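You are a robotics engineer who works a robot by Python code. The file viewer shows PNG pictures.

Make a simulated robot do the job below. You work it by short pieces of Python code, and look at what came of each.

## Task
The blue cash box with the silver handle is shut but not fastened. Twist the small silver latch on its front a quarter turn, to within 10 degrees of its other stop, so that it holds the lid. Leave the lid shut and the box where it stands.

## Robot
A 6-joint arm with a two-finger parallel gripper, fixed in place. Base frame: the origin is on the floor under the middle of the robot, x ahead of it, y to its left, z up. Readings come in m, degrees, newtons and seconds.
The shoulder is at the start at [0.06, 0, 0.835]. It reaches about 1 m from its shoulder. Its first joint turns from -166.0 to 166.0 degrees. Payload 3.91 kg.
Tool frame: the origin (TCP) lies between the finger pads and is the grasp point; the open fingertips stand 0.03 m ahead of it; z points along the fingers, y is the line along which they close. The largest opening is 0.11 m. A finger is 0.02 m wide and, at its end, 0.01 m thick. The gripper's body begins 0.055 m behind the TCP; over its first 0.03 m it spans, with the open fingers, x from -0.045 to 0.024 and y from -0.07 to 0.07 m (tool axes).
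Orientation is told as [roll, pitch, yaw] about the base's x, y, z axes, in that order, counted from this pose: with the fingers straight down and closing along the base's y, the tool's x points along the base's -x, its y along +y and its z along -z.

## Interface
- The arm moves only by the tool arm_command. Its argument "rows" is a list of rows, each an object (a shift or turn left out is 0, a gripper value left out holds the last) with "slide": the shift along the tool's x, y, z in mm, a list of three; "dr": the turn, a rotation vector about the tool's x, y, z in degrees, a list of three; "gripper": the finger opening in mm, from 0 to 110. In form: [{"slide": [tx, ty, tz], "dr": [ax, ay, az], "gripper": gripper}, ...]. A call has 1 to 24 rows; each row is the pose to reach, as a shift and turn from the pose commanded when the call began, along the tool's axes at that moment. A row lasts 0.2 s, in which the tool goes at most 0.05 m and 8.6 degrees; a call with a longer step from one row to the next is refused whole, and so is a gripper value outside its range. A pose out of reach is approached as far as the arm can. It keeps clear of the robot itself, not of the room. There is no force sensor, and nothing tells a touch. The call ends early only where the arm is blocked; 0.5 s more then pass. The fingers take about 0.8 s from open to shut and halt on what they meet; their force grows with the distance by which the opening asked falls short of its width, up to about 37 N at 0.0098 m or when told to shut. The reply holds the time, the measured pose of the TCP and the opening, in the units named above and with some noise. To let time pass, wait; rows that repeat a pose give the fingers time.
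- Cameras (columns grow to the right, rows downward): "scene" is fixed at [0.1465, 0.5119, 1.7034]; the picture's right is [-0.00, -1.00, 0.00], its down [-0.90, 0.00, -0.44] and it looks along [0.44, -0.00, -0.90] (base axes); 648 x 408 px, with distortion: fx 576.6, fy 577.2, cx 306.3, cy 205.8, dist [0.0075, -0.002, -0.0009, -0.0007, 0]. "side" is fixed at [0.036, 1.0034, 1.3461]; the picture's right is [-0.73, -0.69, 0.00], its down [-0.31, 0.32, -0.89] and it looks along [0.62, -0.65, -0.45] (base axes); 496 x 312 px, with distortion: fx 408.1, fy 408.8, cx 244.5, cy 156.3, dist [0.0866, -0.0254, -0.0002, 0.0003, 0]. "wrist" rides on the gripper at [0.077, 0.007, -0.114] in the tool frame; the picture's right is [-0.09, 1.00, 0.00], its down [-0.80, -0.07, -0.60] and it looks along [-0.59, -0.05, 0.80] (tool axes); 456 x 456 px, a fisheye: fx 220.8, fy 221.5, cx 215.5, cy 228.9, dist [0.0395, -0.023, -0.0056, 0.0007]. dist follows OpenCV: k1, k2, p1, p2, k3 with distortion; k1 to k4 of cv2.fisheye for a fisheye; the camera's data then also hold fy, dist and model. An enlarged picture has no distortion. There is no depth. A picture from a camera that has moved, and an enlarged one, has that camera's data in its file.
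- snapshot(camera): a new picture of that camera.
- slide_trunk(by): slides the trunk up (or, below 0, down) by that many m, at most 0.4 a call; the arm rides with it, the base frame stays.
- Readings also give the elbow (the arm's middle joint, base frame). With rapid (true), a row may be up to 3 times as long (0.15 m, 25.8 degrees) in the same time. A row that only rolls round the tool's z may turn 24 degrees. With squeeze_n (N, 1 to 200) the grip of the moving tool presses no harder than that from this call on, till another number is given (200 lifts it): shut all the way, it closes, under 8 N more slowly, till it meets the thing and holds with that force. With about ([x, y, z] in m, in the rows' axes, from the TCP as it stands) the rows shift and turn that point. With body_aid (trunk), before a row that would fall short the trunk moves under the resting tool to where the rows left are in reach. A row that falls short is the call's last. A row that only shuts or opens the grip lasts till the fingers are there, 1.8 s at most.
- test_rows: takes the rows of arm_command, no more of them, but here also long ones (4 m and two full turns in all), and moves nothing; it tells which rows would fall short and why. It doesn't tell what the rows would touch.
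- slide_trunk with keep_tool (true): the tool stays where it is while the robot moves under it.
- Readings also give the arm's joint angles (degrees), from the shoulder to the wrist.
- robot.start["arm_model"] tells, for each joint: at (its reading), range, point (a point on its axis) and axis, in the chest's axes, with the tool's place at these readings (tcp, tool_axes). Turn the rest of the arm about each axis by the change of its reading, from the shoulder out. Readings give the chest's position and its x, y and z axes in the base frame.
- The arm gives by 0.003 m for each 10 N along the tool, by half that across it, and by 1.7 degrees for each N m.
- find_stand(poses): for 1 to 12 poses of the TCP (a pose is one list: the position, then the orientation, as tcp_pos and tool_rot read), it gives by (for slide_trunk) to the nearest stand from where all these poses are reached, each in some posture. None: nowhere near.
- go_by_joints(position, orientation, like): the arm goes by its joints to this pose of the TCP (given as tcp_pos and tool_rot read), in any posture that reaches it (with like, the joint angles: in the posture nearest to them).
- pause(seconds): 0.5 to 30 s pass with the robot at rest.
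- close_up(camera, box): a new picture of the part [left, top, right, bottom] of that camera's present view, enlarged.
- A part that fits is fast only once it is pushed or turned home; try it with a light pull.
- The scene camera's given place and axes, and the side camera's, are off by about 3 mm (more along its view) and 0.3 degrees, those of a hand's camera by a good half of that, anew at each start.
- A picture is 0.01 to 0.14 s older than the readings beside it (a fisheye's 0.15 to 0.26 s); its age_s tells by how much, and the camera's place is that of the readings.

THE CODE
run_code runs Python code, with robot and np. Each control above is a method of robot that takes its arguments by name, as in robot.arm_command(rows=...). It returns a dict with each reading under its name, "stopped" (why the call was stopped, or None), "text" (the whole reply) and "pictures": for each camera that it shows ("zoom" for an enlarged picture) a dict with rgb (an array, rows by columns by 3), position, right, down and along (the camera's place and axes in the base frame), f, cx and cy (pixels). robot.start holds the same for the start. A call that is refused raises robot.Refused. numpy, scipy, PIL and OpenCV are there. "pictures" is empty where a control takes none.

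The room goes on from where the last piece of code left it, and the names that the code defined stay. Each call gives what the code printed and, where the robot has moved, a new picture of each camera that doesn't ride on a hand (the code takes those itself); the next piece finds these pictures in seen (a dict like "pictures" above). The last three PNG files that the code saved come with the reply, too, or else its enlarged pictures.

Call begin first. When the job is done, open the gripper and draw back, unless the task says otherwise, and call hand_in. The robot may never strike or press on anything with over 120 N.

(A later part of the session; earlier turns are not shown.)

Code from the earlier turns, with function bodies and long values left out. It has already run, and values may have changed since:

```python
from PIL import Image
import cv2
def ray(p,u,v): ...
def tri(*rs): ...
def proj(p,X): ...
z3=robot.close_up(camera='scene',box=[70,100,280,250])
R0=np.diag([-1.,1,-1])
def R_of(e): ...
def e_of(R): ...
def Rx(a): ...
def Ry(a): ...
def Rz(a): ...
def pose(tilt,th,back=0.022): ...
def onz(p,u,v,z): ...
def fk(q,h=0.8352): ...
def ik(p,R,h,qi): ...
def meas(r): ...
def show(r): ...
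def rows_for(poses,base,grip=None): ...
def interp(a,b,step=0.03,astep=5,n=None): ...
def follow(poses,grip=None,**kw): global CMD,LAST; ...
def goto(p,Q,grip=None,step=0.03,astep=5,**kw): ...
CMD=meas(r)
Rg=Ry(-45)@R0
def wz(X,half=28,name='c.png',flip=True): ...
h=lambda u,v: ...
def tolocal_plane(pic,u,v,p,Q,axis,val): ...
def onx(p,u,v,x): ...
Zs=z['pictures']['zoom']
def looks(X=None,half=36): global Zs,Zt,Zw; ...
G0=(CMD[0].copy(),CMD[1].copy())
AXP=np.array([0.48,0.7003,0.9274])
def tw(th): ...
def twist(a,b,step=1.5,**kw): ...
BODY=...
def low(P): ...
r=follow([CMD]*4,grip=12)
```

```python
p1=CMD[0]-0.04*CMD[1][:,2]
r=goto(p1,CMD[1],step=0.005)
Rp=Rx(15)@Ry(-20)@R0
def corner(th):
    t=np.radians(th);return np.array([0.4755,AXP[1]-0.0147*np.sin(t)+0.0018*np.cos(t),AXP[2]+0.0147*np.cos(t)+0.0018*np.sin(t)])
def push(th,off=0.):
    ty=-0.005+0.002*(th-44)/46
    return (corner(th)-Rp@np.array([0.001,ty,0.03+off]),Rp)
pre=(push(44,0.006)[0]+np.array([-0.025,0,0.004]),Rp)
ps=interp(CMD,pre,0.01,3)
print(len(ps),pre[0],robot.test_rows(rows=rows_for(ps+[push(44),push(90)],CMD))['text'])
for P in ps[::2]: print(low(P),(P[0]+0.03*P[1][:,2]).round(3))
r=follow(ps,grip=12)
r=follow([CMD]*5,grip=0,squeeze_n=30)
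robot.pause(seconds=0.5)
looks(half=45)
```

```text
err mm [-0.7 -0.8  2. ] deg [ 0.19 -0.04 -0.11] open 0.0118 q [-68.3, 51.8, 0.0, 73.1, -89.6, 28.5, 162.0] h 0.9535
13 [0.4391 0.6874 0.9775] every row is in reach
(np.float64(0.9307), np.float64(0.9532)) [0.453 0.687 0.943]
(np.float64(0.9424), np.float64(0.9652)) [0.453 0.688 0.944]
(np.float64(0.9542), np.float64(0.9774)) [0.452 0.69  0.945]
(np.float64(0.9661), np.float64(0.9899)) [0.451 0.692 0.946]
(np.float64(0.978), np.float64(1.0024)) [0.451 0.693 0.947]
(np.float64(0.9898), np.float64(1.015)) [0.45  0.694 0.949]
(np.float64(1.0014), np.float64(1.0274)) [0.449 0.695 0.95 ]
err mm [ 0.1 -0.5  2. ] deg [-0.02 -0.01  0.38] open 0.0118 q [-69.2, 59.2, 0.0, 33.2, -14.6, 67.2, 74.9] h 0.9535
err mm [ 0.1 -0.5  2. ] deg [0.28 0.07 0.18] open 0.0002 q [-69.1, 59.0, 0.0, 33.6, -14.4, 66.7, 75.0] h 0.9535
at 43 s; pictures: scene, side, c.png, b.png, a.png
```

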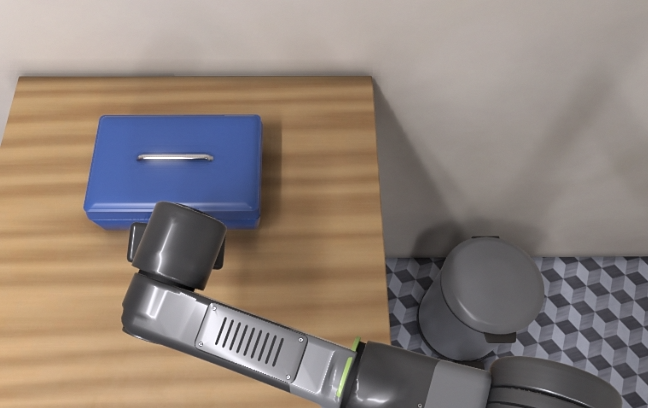

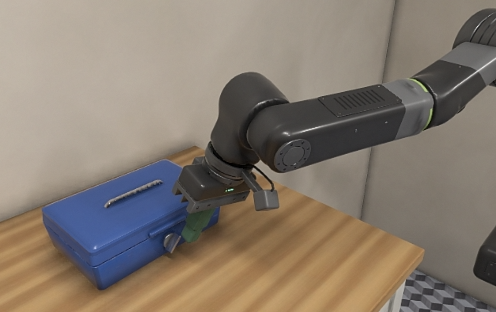

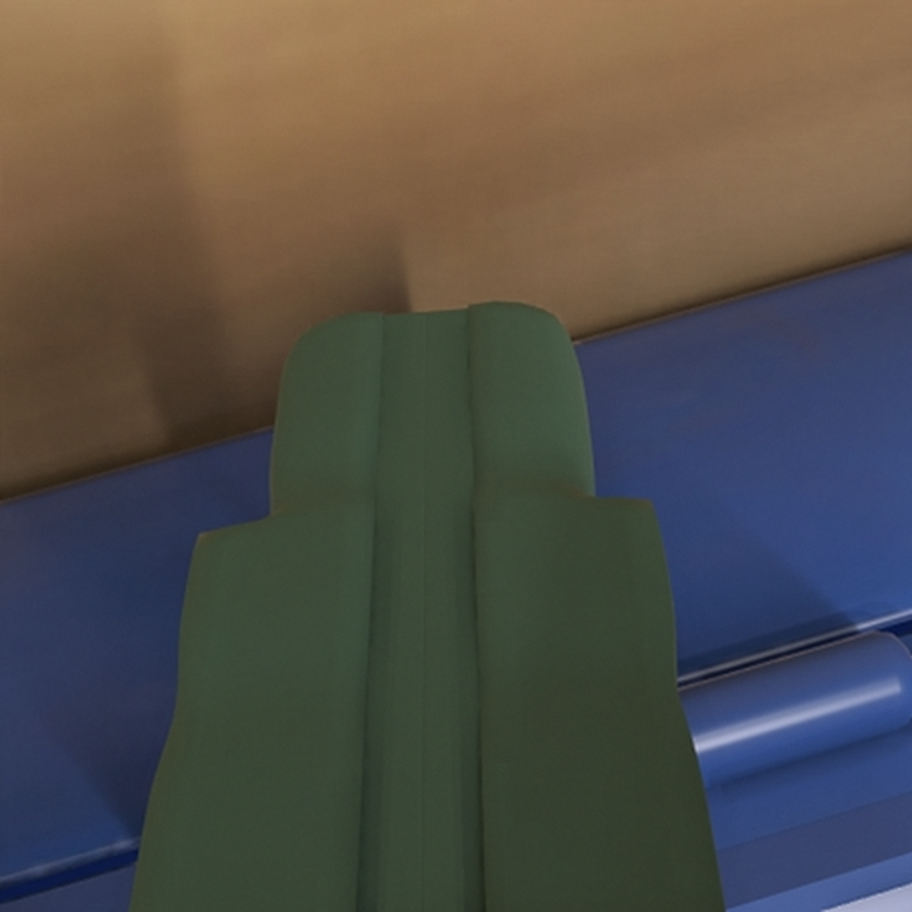

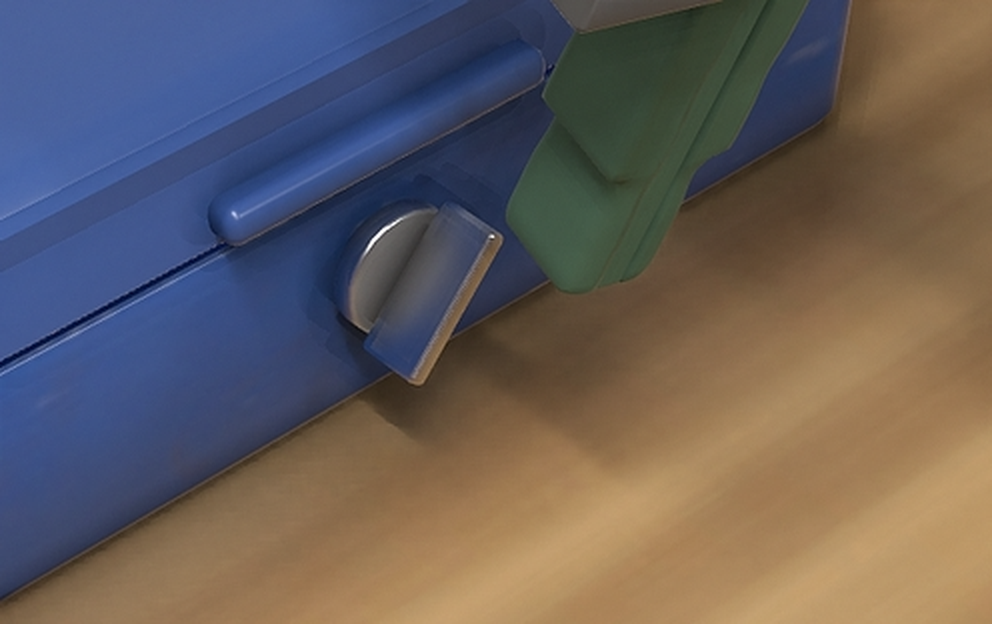

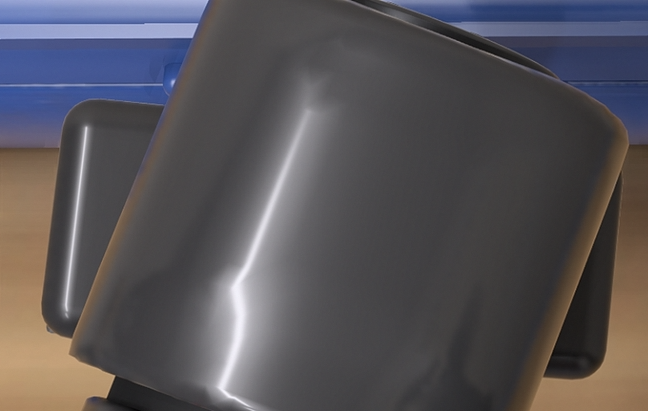

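```python
def ang(pic,a,b,x=0.475):
    A=onx(pic,*h(*a),x);B=onx(pic,*h(*b),x);d=A-B
    return np.degrees(np.arctan2(-d[1],d[2])).round(1),np.linalg.norm(d).round(4),((A+B)/2).round(4)
print('now',ang(Zs,(495,237),(417,380)))
r=goto(push(44,0.005)[0],Rp,step=0.004)
def sidez(name):
    global Zs
    Zs=robot.close_up(camera='side',box=[140,210,220,280])['pictures']['zoom']
    Image.fromarray(Zs['rgb']).resize((992,624),Image.LANCZOS).save(name)
sidez('a.png')
r=follow(interp(CMD,push(44),0.001)+[push(t) for t in np.arange(46,67,2)])
robot.pause(seconds=0.5)
sidez('b.png')
```

```text
now (np.float64(43.2), np.float64(0.0283), array([0.475 , 0.7001, 0.9291]))
err mm [ 0.  -2.8  2.7] deg [0.28 0.07 0.18] open 0.0002 q [-67.2, 61.2, 0.0, 29.9, -13.6, 67.7, 72.6] h 0.9523
err mm [-0.7 -0.9  2.5] deg [0.37 0.06 0.31] open 0.0002 q [-67.0, 61.1, 0.0, 31.4, -13.6, 66.1, 72.7] h 0.9523
at 48 s; pictures: scene, side, a.png, b.png
```

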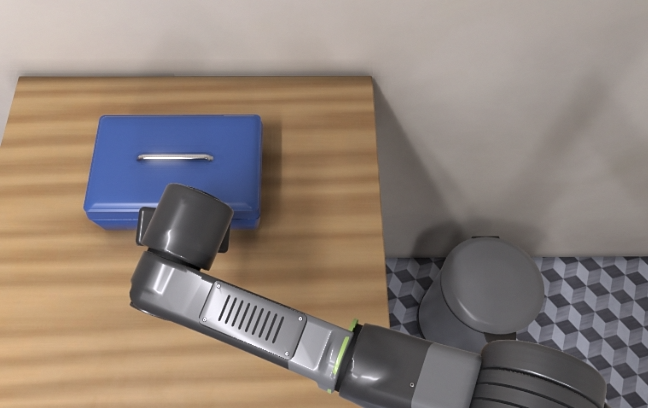

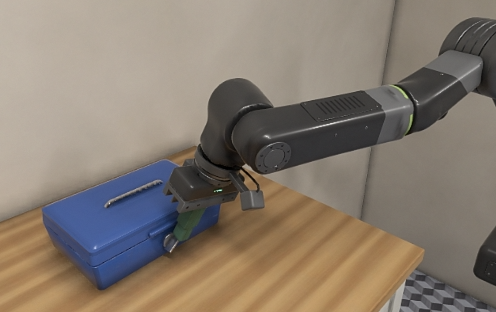

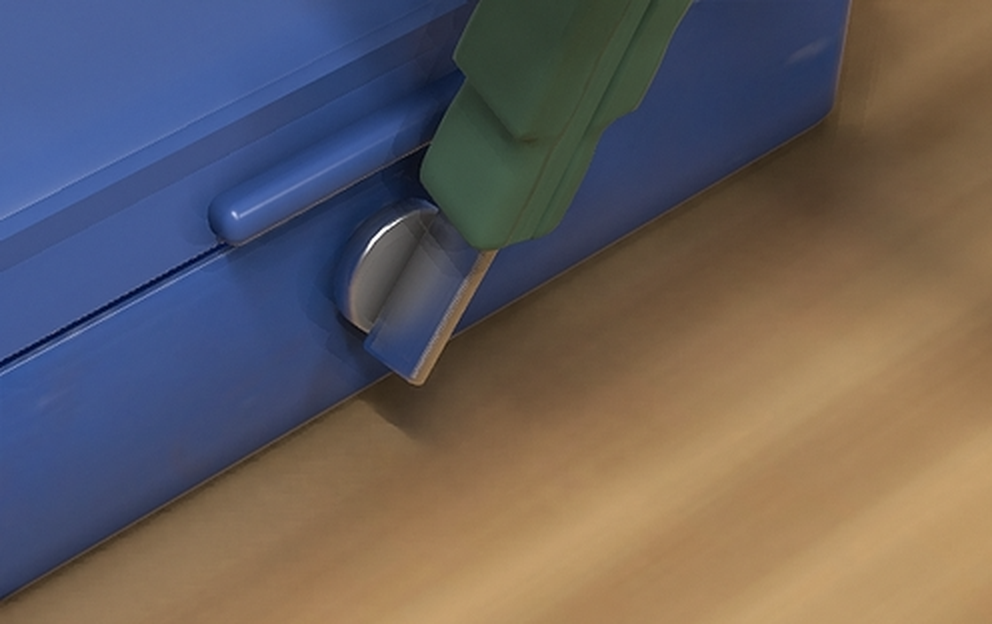

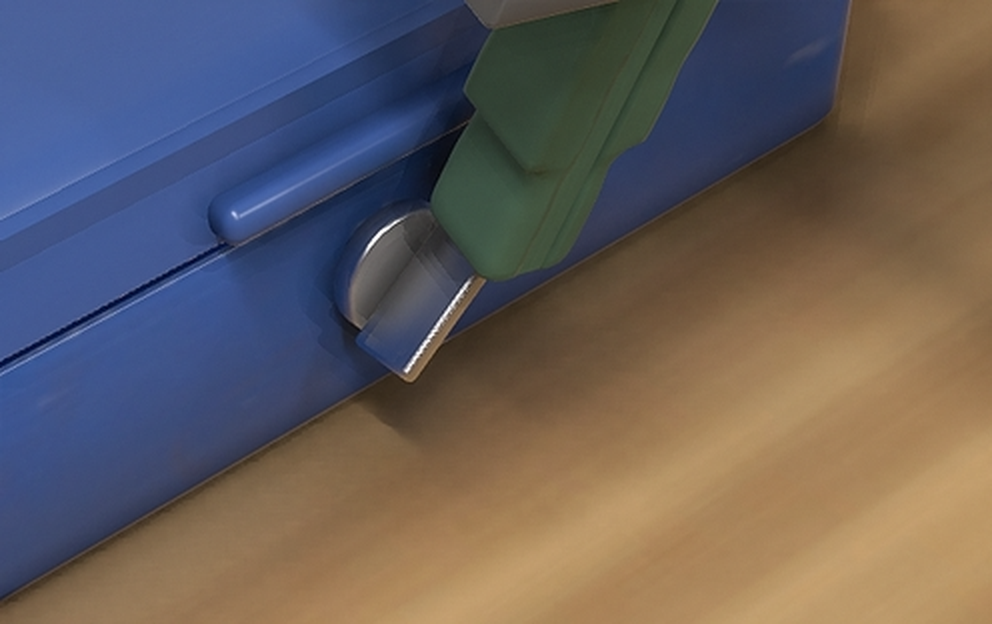

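```python
print('now',ang(Zs,(476,281),(406,374)))
r=follow([push(t) for t in np.arange(68,91,2)])
robot.pause(seconds=0.5)
sidez('b.png')
```

```text
now (np.float64(56.4), np.float64(0.0199), array([0.475 , 0.7036, 0.9269]))
err mm [-1.5 -1.9  2.5] deg [0.28 0.07 0.18] open 0.0002 q [-66.9, 60.7, 0.0, 33.1, -13.8, 64.9, 73.0] h 0.9523
at 52 s; pictures: scene, side, b.png
```

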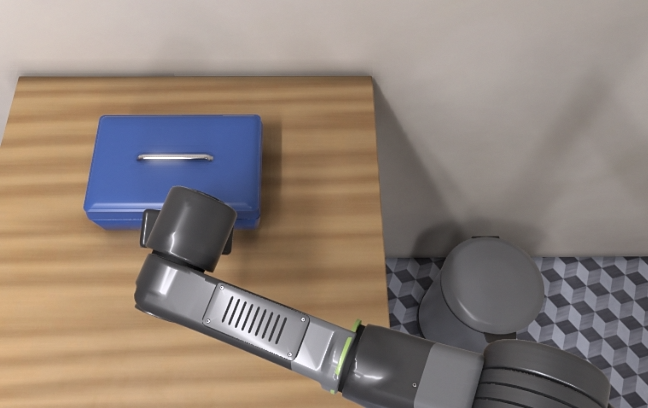

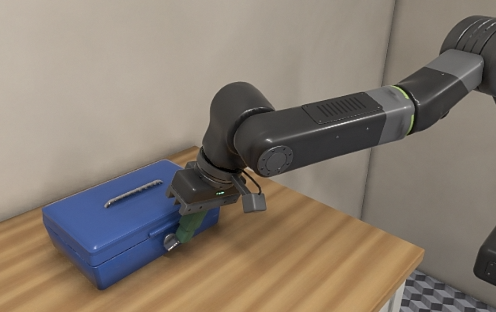

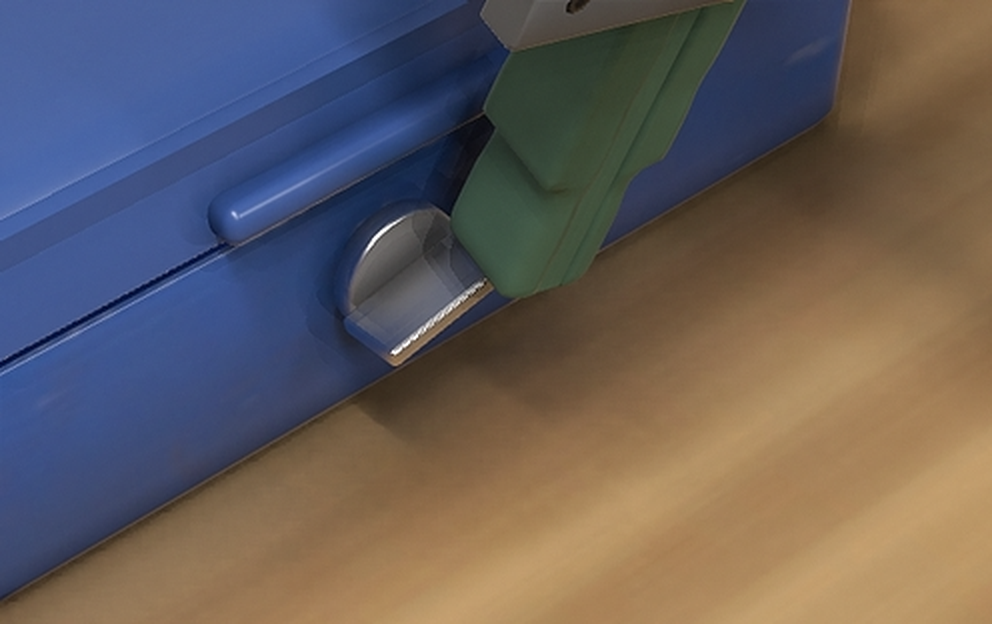

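```python
print('now',ang(Zs,(485,283),(393,353)))
P90=CMD[0].copy()
r=goto(P90+[0,0,-0.0015],Rp,step=0.0005)
robot.pause(seconds=0.5)
sidez('a.png');ZA=Zs
r=goto(P90+[0,0,-0.003],Rp,step=0.0005)
robot.pause(seconds=0.5)
sidez('b.png');ZB=Zs
```

```text
now (np.float64(80.4), np.float64(0.021), array([0.475 , 0.7038, 0.9291]))
err mm [-1.  -2.6  3.2] deg [0.28 0.07 0.18] open 0.0002 q [-66.9, 60.7, 0.0, 33.4, -13.8, 64.7, 73.1] h 0.9523
err mm [ 0.2 -1.8  1.9] deg [0.18 0.07 0.14] open 0.0002 q [-66.9, 60.9, 0.0, 33.3, -13.8, 64.6, 73.1] h 0.9523
at 54 s; pictures: scene, side, a.png, b.png
```

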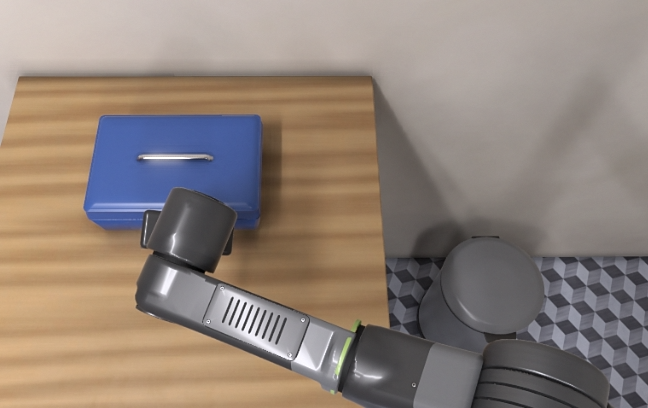

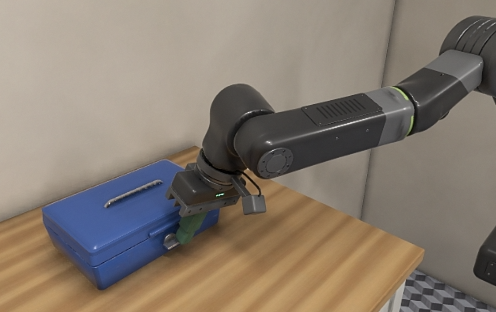

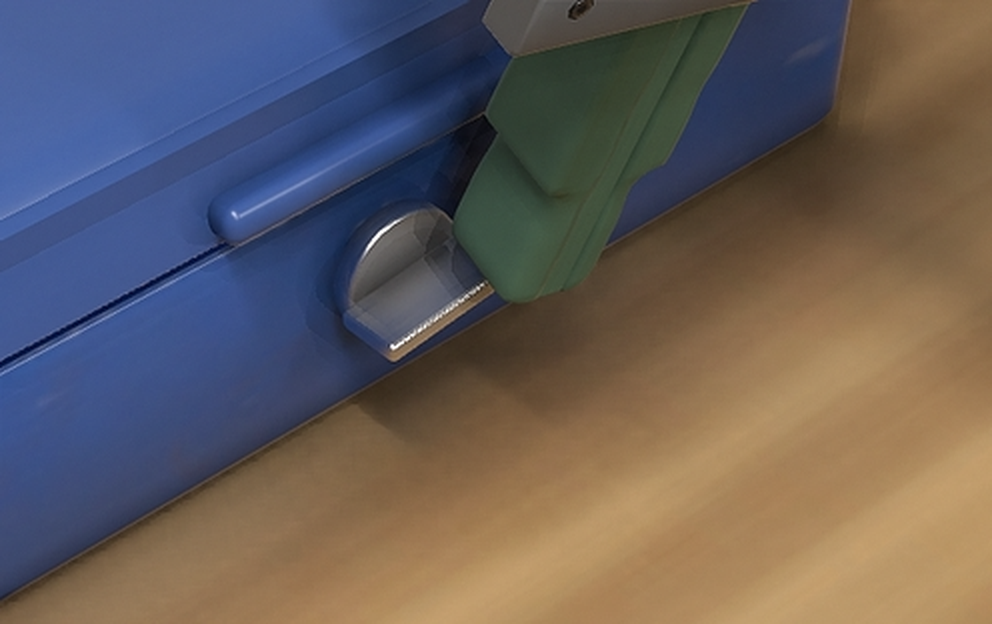

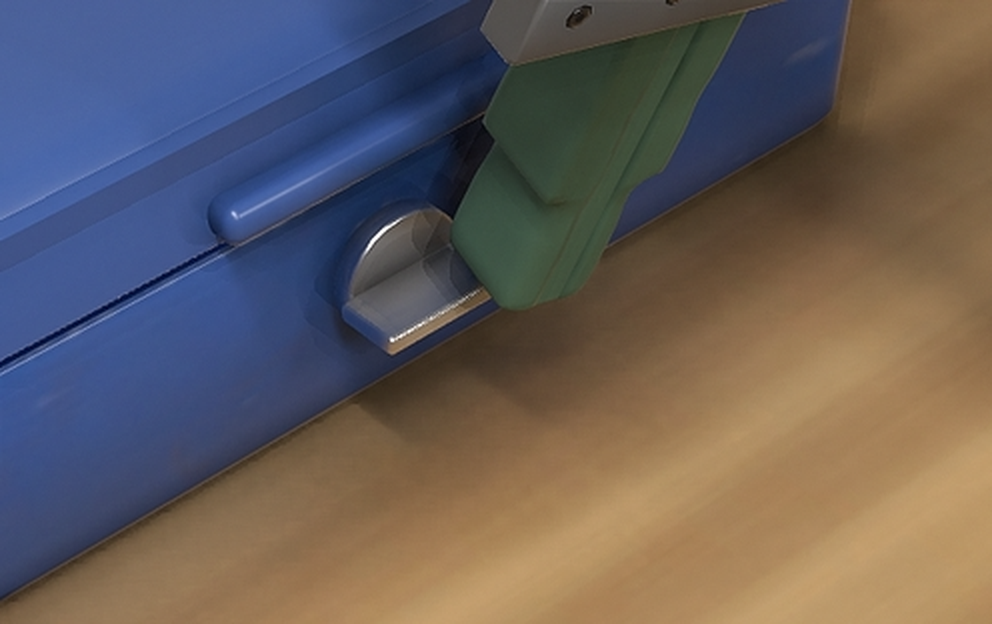

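```python
print(ang(ZA,(484,285),(392,347)),ang(ZB,(480,289),(391,340)))
r=goto(P90+[0,0,-0.0042],Rp,step=0.0004)
robot.pause(seconds=0.5)
sidez('b.png');ZC=Zs
```

```text
(np.float64(85.0), np.float64(0.0206), array([0.475 , 0.7039, 0.9297])) (np.float64(90.4), np.float64(0.0197), array([0.475 , 0.7044, 0.9303]))
err mm [ 0.2 -1.8  3. ] deg [ 0.35 -0.14  0.31] open 0.0002 q [-66.9, 60.9, 0.0, 33.4, -13.9, 64.4, 73.1] h 0.9535
at 56 s; pictures: scene, side, b.png
```

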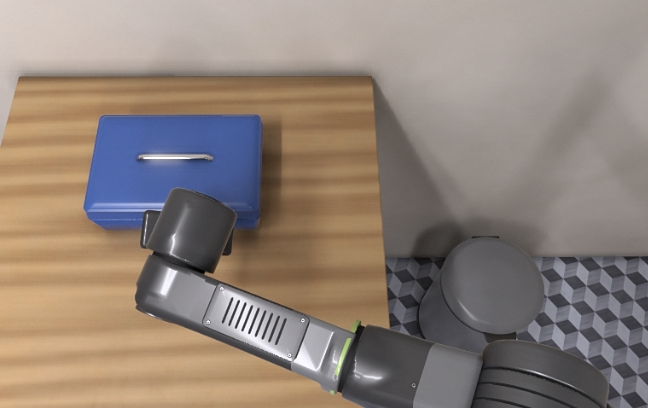

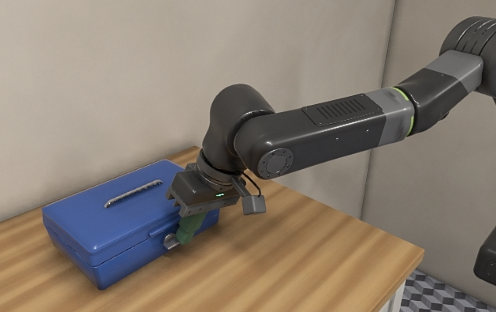

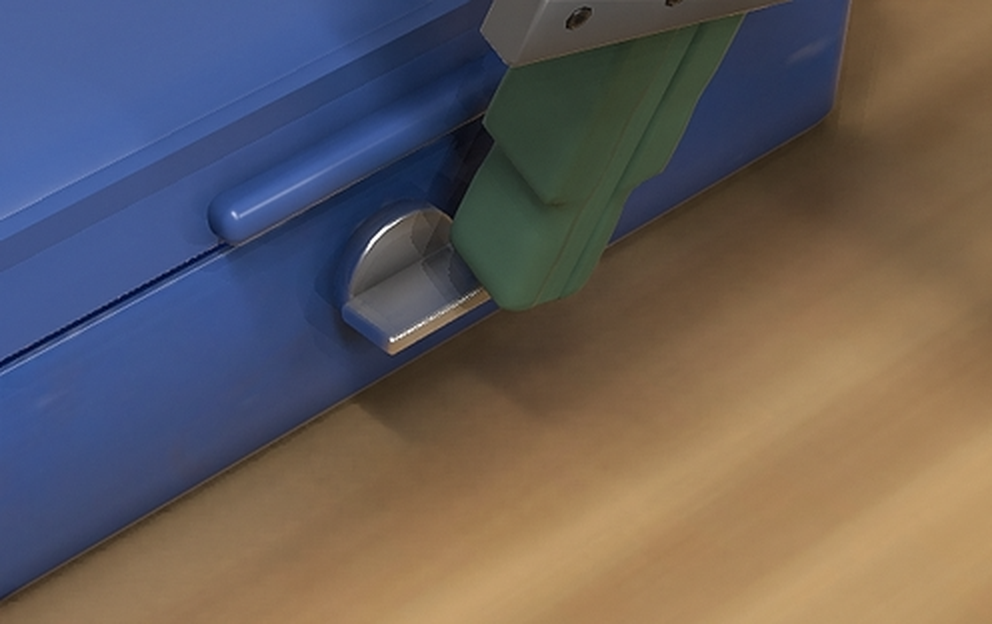

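```python
r=goto(CMD[0]-0.012*Rp[:,2],Rp,step=0.002)
r=goto(CMD[0]+[-0.035,0,0.01],Rp,step=0.008)
r=follow([CMD]*4,grip=50)
r=goto([0.42,0.70,0.97],Rg,step=0.01,astep=3)
robot.pause(seconds=1.0)
looks(half=40)
```

```text
err mm [ 0.  -0.2  1.9] deg [0.28 0.07 0.08] open 0.0002 q [-67.1, 59.9, 0.0, 34.0, -13.8, 65.0, 73.2] h 0.9532
err mm [ 0.2 -1.4  1.7] deg [0.28 0.07 0.08] open 0.0002 q [-69.8, 56.7, 0.0, 38.8, -15.1, 64.0, 76.5] h 0.9532
err mm [ 0.4 -1.   2. ] deg [ 0.08 -0.02  0.11] open 0.0504 q [-69.8, 56.8, 0.0, 38.4, -15.0, 64.4, 76.4] h 0.9532
err mm [ 1.1 -0.1  1.7] deg [ 0.14 -0.   -0.06] open 0.0504 q [-76.4, 65.8, 0.0, 32.6, -45.6, 74.3, 86.6] h 0.9532
at 64 s; pictures: scene, side, c.png, b.png, a.png
```

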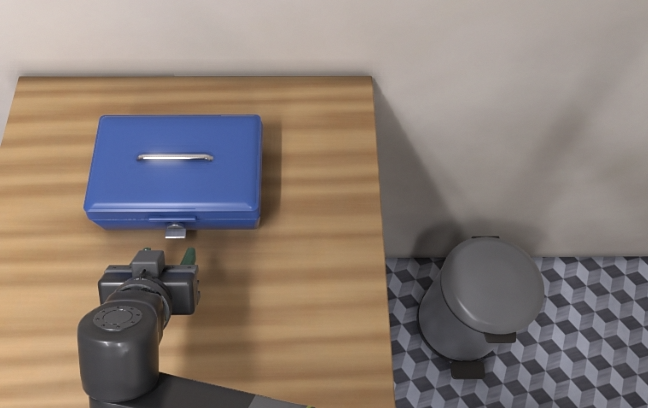

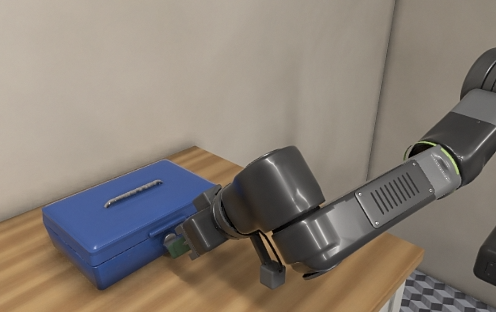

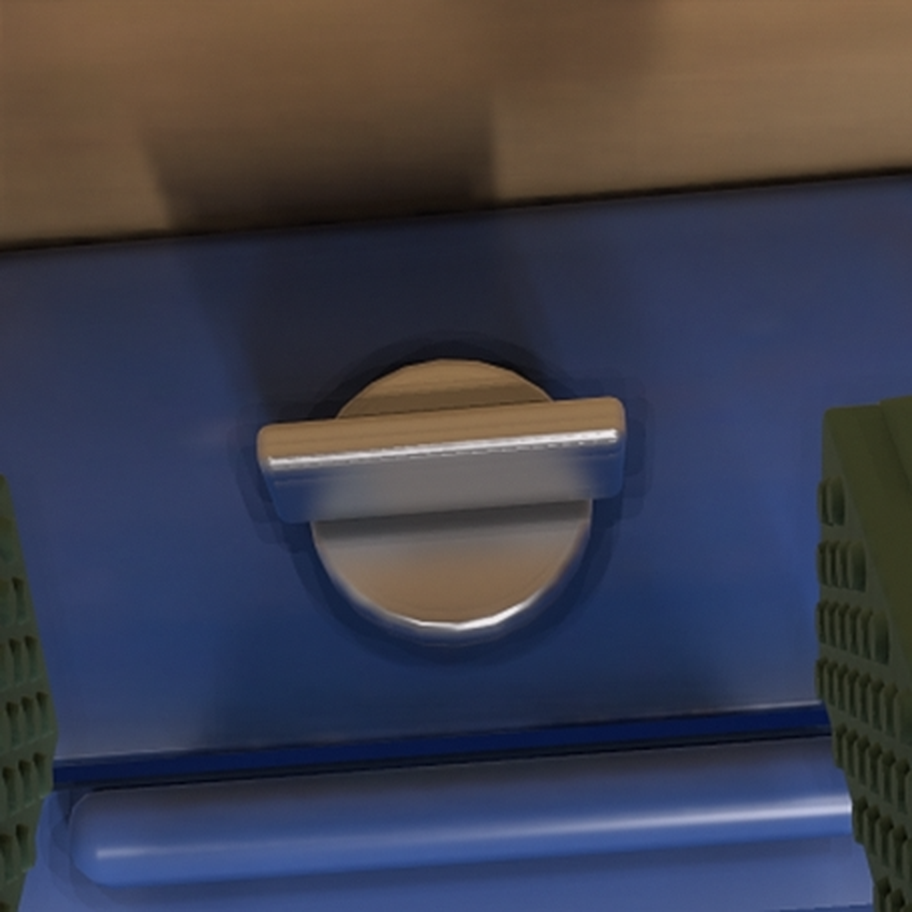

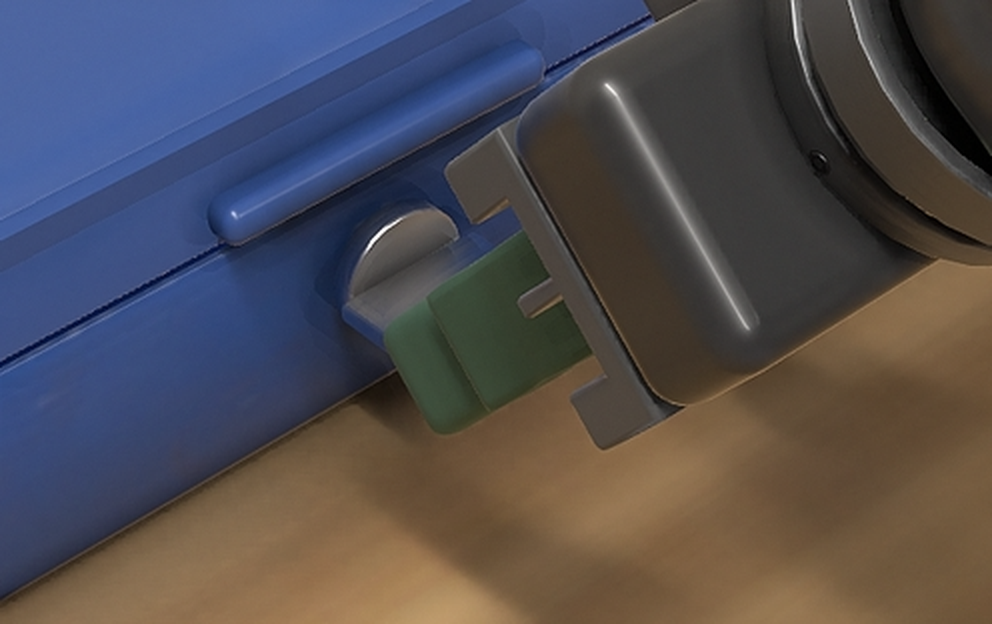

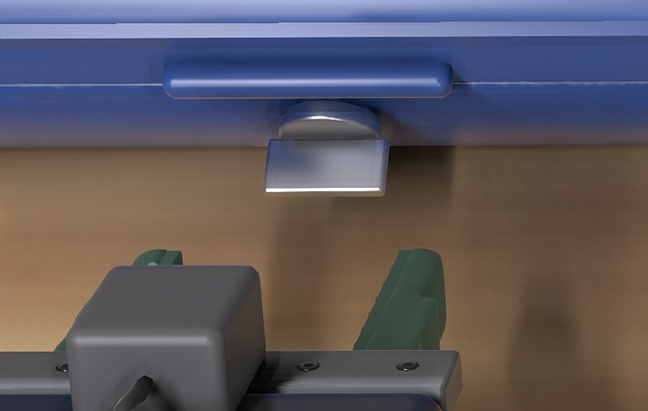

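```python
print('blade',ang(Zw,(268,464),(616,434),0.470),'box edge',ang(Zw,(0,251),(911,174),0.494))
r=goto([0.36,0.62,1.10],Rg,step=0.02,grip=110)
r=goto([0.40,0.42,1.18],Ry(-25)@R0,step=0.03,grip=110)
robot.pause(seconds=2)
z5=robot.close_up(camera='scene',box=[70,100,280,250])['pictures']['zoom']
z6=robot.close_up(camera='side',box=[30,145,240,300])['pictures']['zoom']
Image.fromarray(np.vstack([z3['pictures']['zoom']['rgb'],z5['rgb']])).save('a.png')
Image.fromarray(z6['rgb']).resize((992,624),Image.LANCZOS).save('b.png')
g=lambda im:cv2.cvtColor(im,cv2.COLOR_RGB2GRAY).astype(np.float32)
for nm,sl in (('left',np.s_[20:340,60:240]),('right',np.s_[20:340,400:580])):
    print(nm,cv2.phaseCorrelate(g(z3['pictures']['zoom']['rgb'])[sl].copy(),g(z5['rgb'])[sl].copy()),'px; mm per px',round(830/z5['f'],2))
```

```text
blade (np.float64(89.8), np.float64(0.0283), array([0.47  , 0.7002, 0.9293])) box edge (np.float64(90.2), np.float64(0.0848), array([0.494 , 0.7017, 0.8977]))
err mm [-0.6 -1.6  2.6] deg [-0.07 -0.1  -0.07] open 0.11 q [-80.0, 45.9, 0.0, 49.9, -45.3, 78.8, 87.1] h 0.9531
err mm [-1.8 -1.   0.3] deg [-0.09 -0.3   0.26] open 0.11 q [-66.1, 23.0, 0.0, 63.4, -23.1, 83.3, 66.5] h 0.9522
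left ((0.09189679374864568, 0.08473848929295968), 1.0321423768997193) px; mm per px 0.53
right ((0.07443194582299384, 0.042791482815573545), 0.9277911305427551) px; mm per px 0.53
at 71 s; pictures: scene, side, a.png, b.png
```

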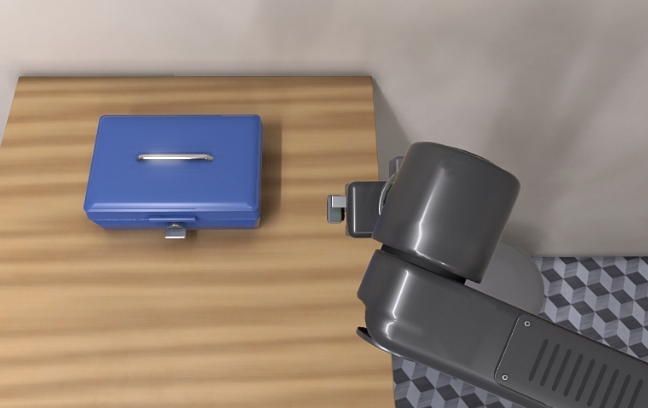

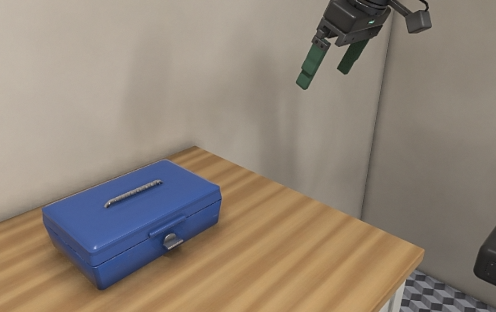

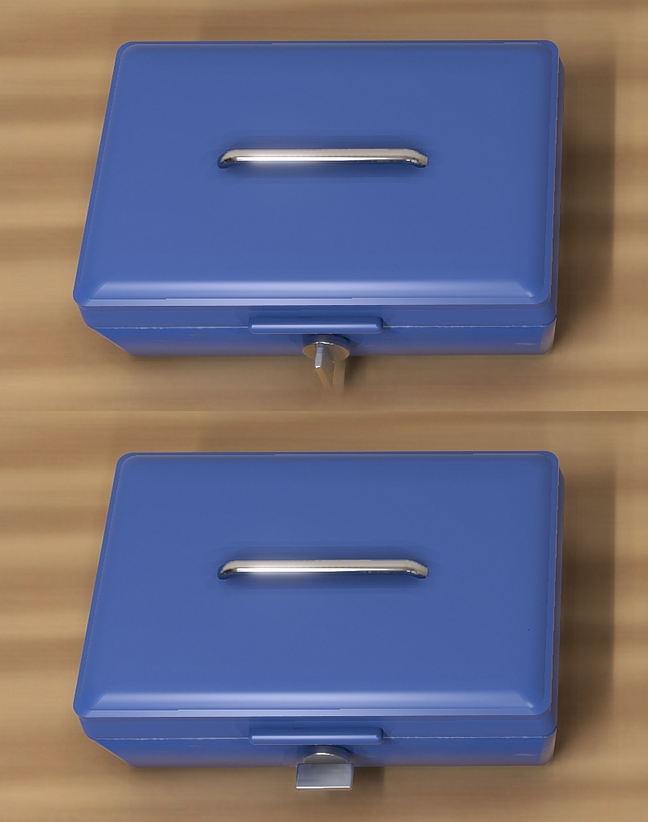

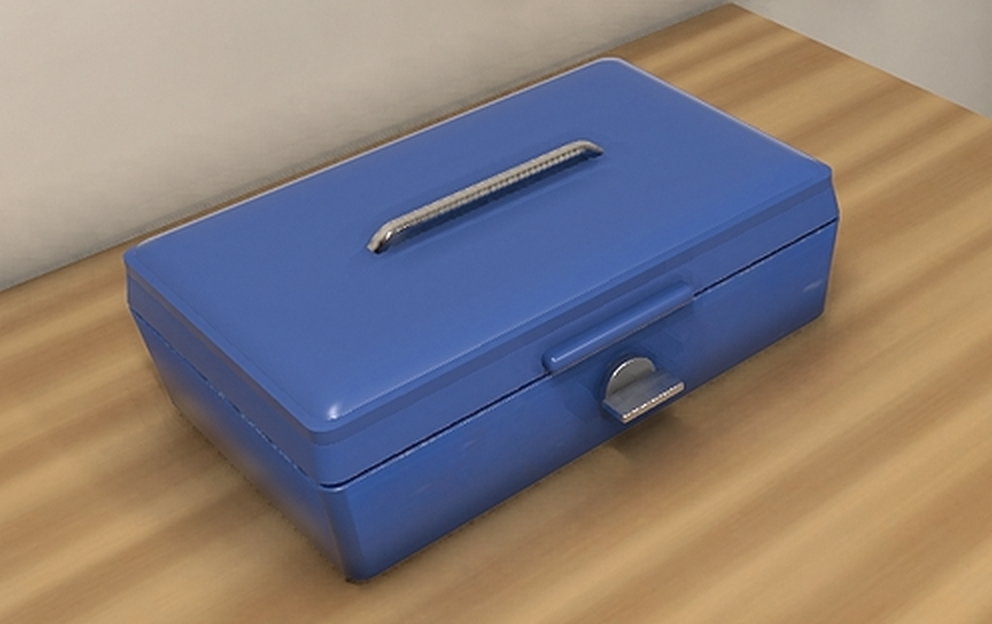

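Request:
hand_in()

```text
Handed in.
```

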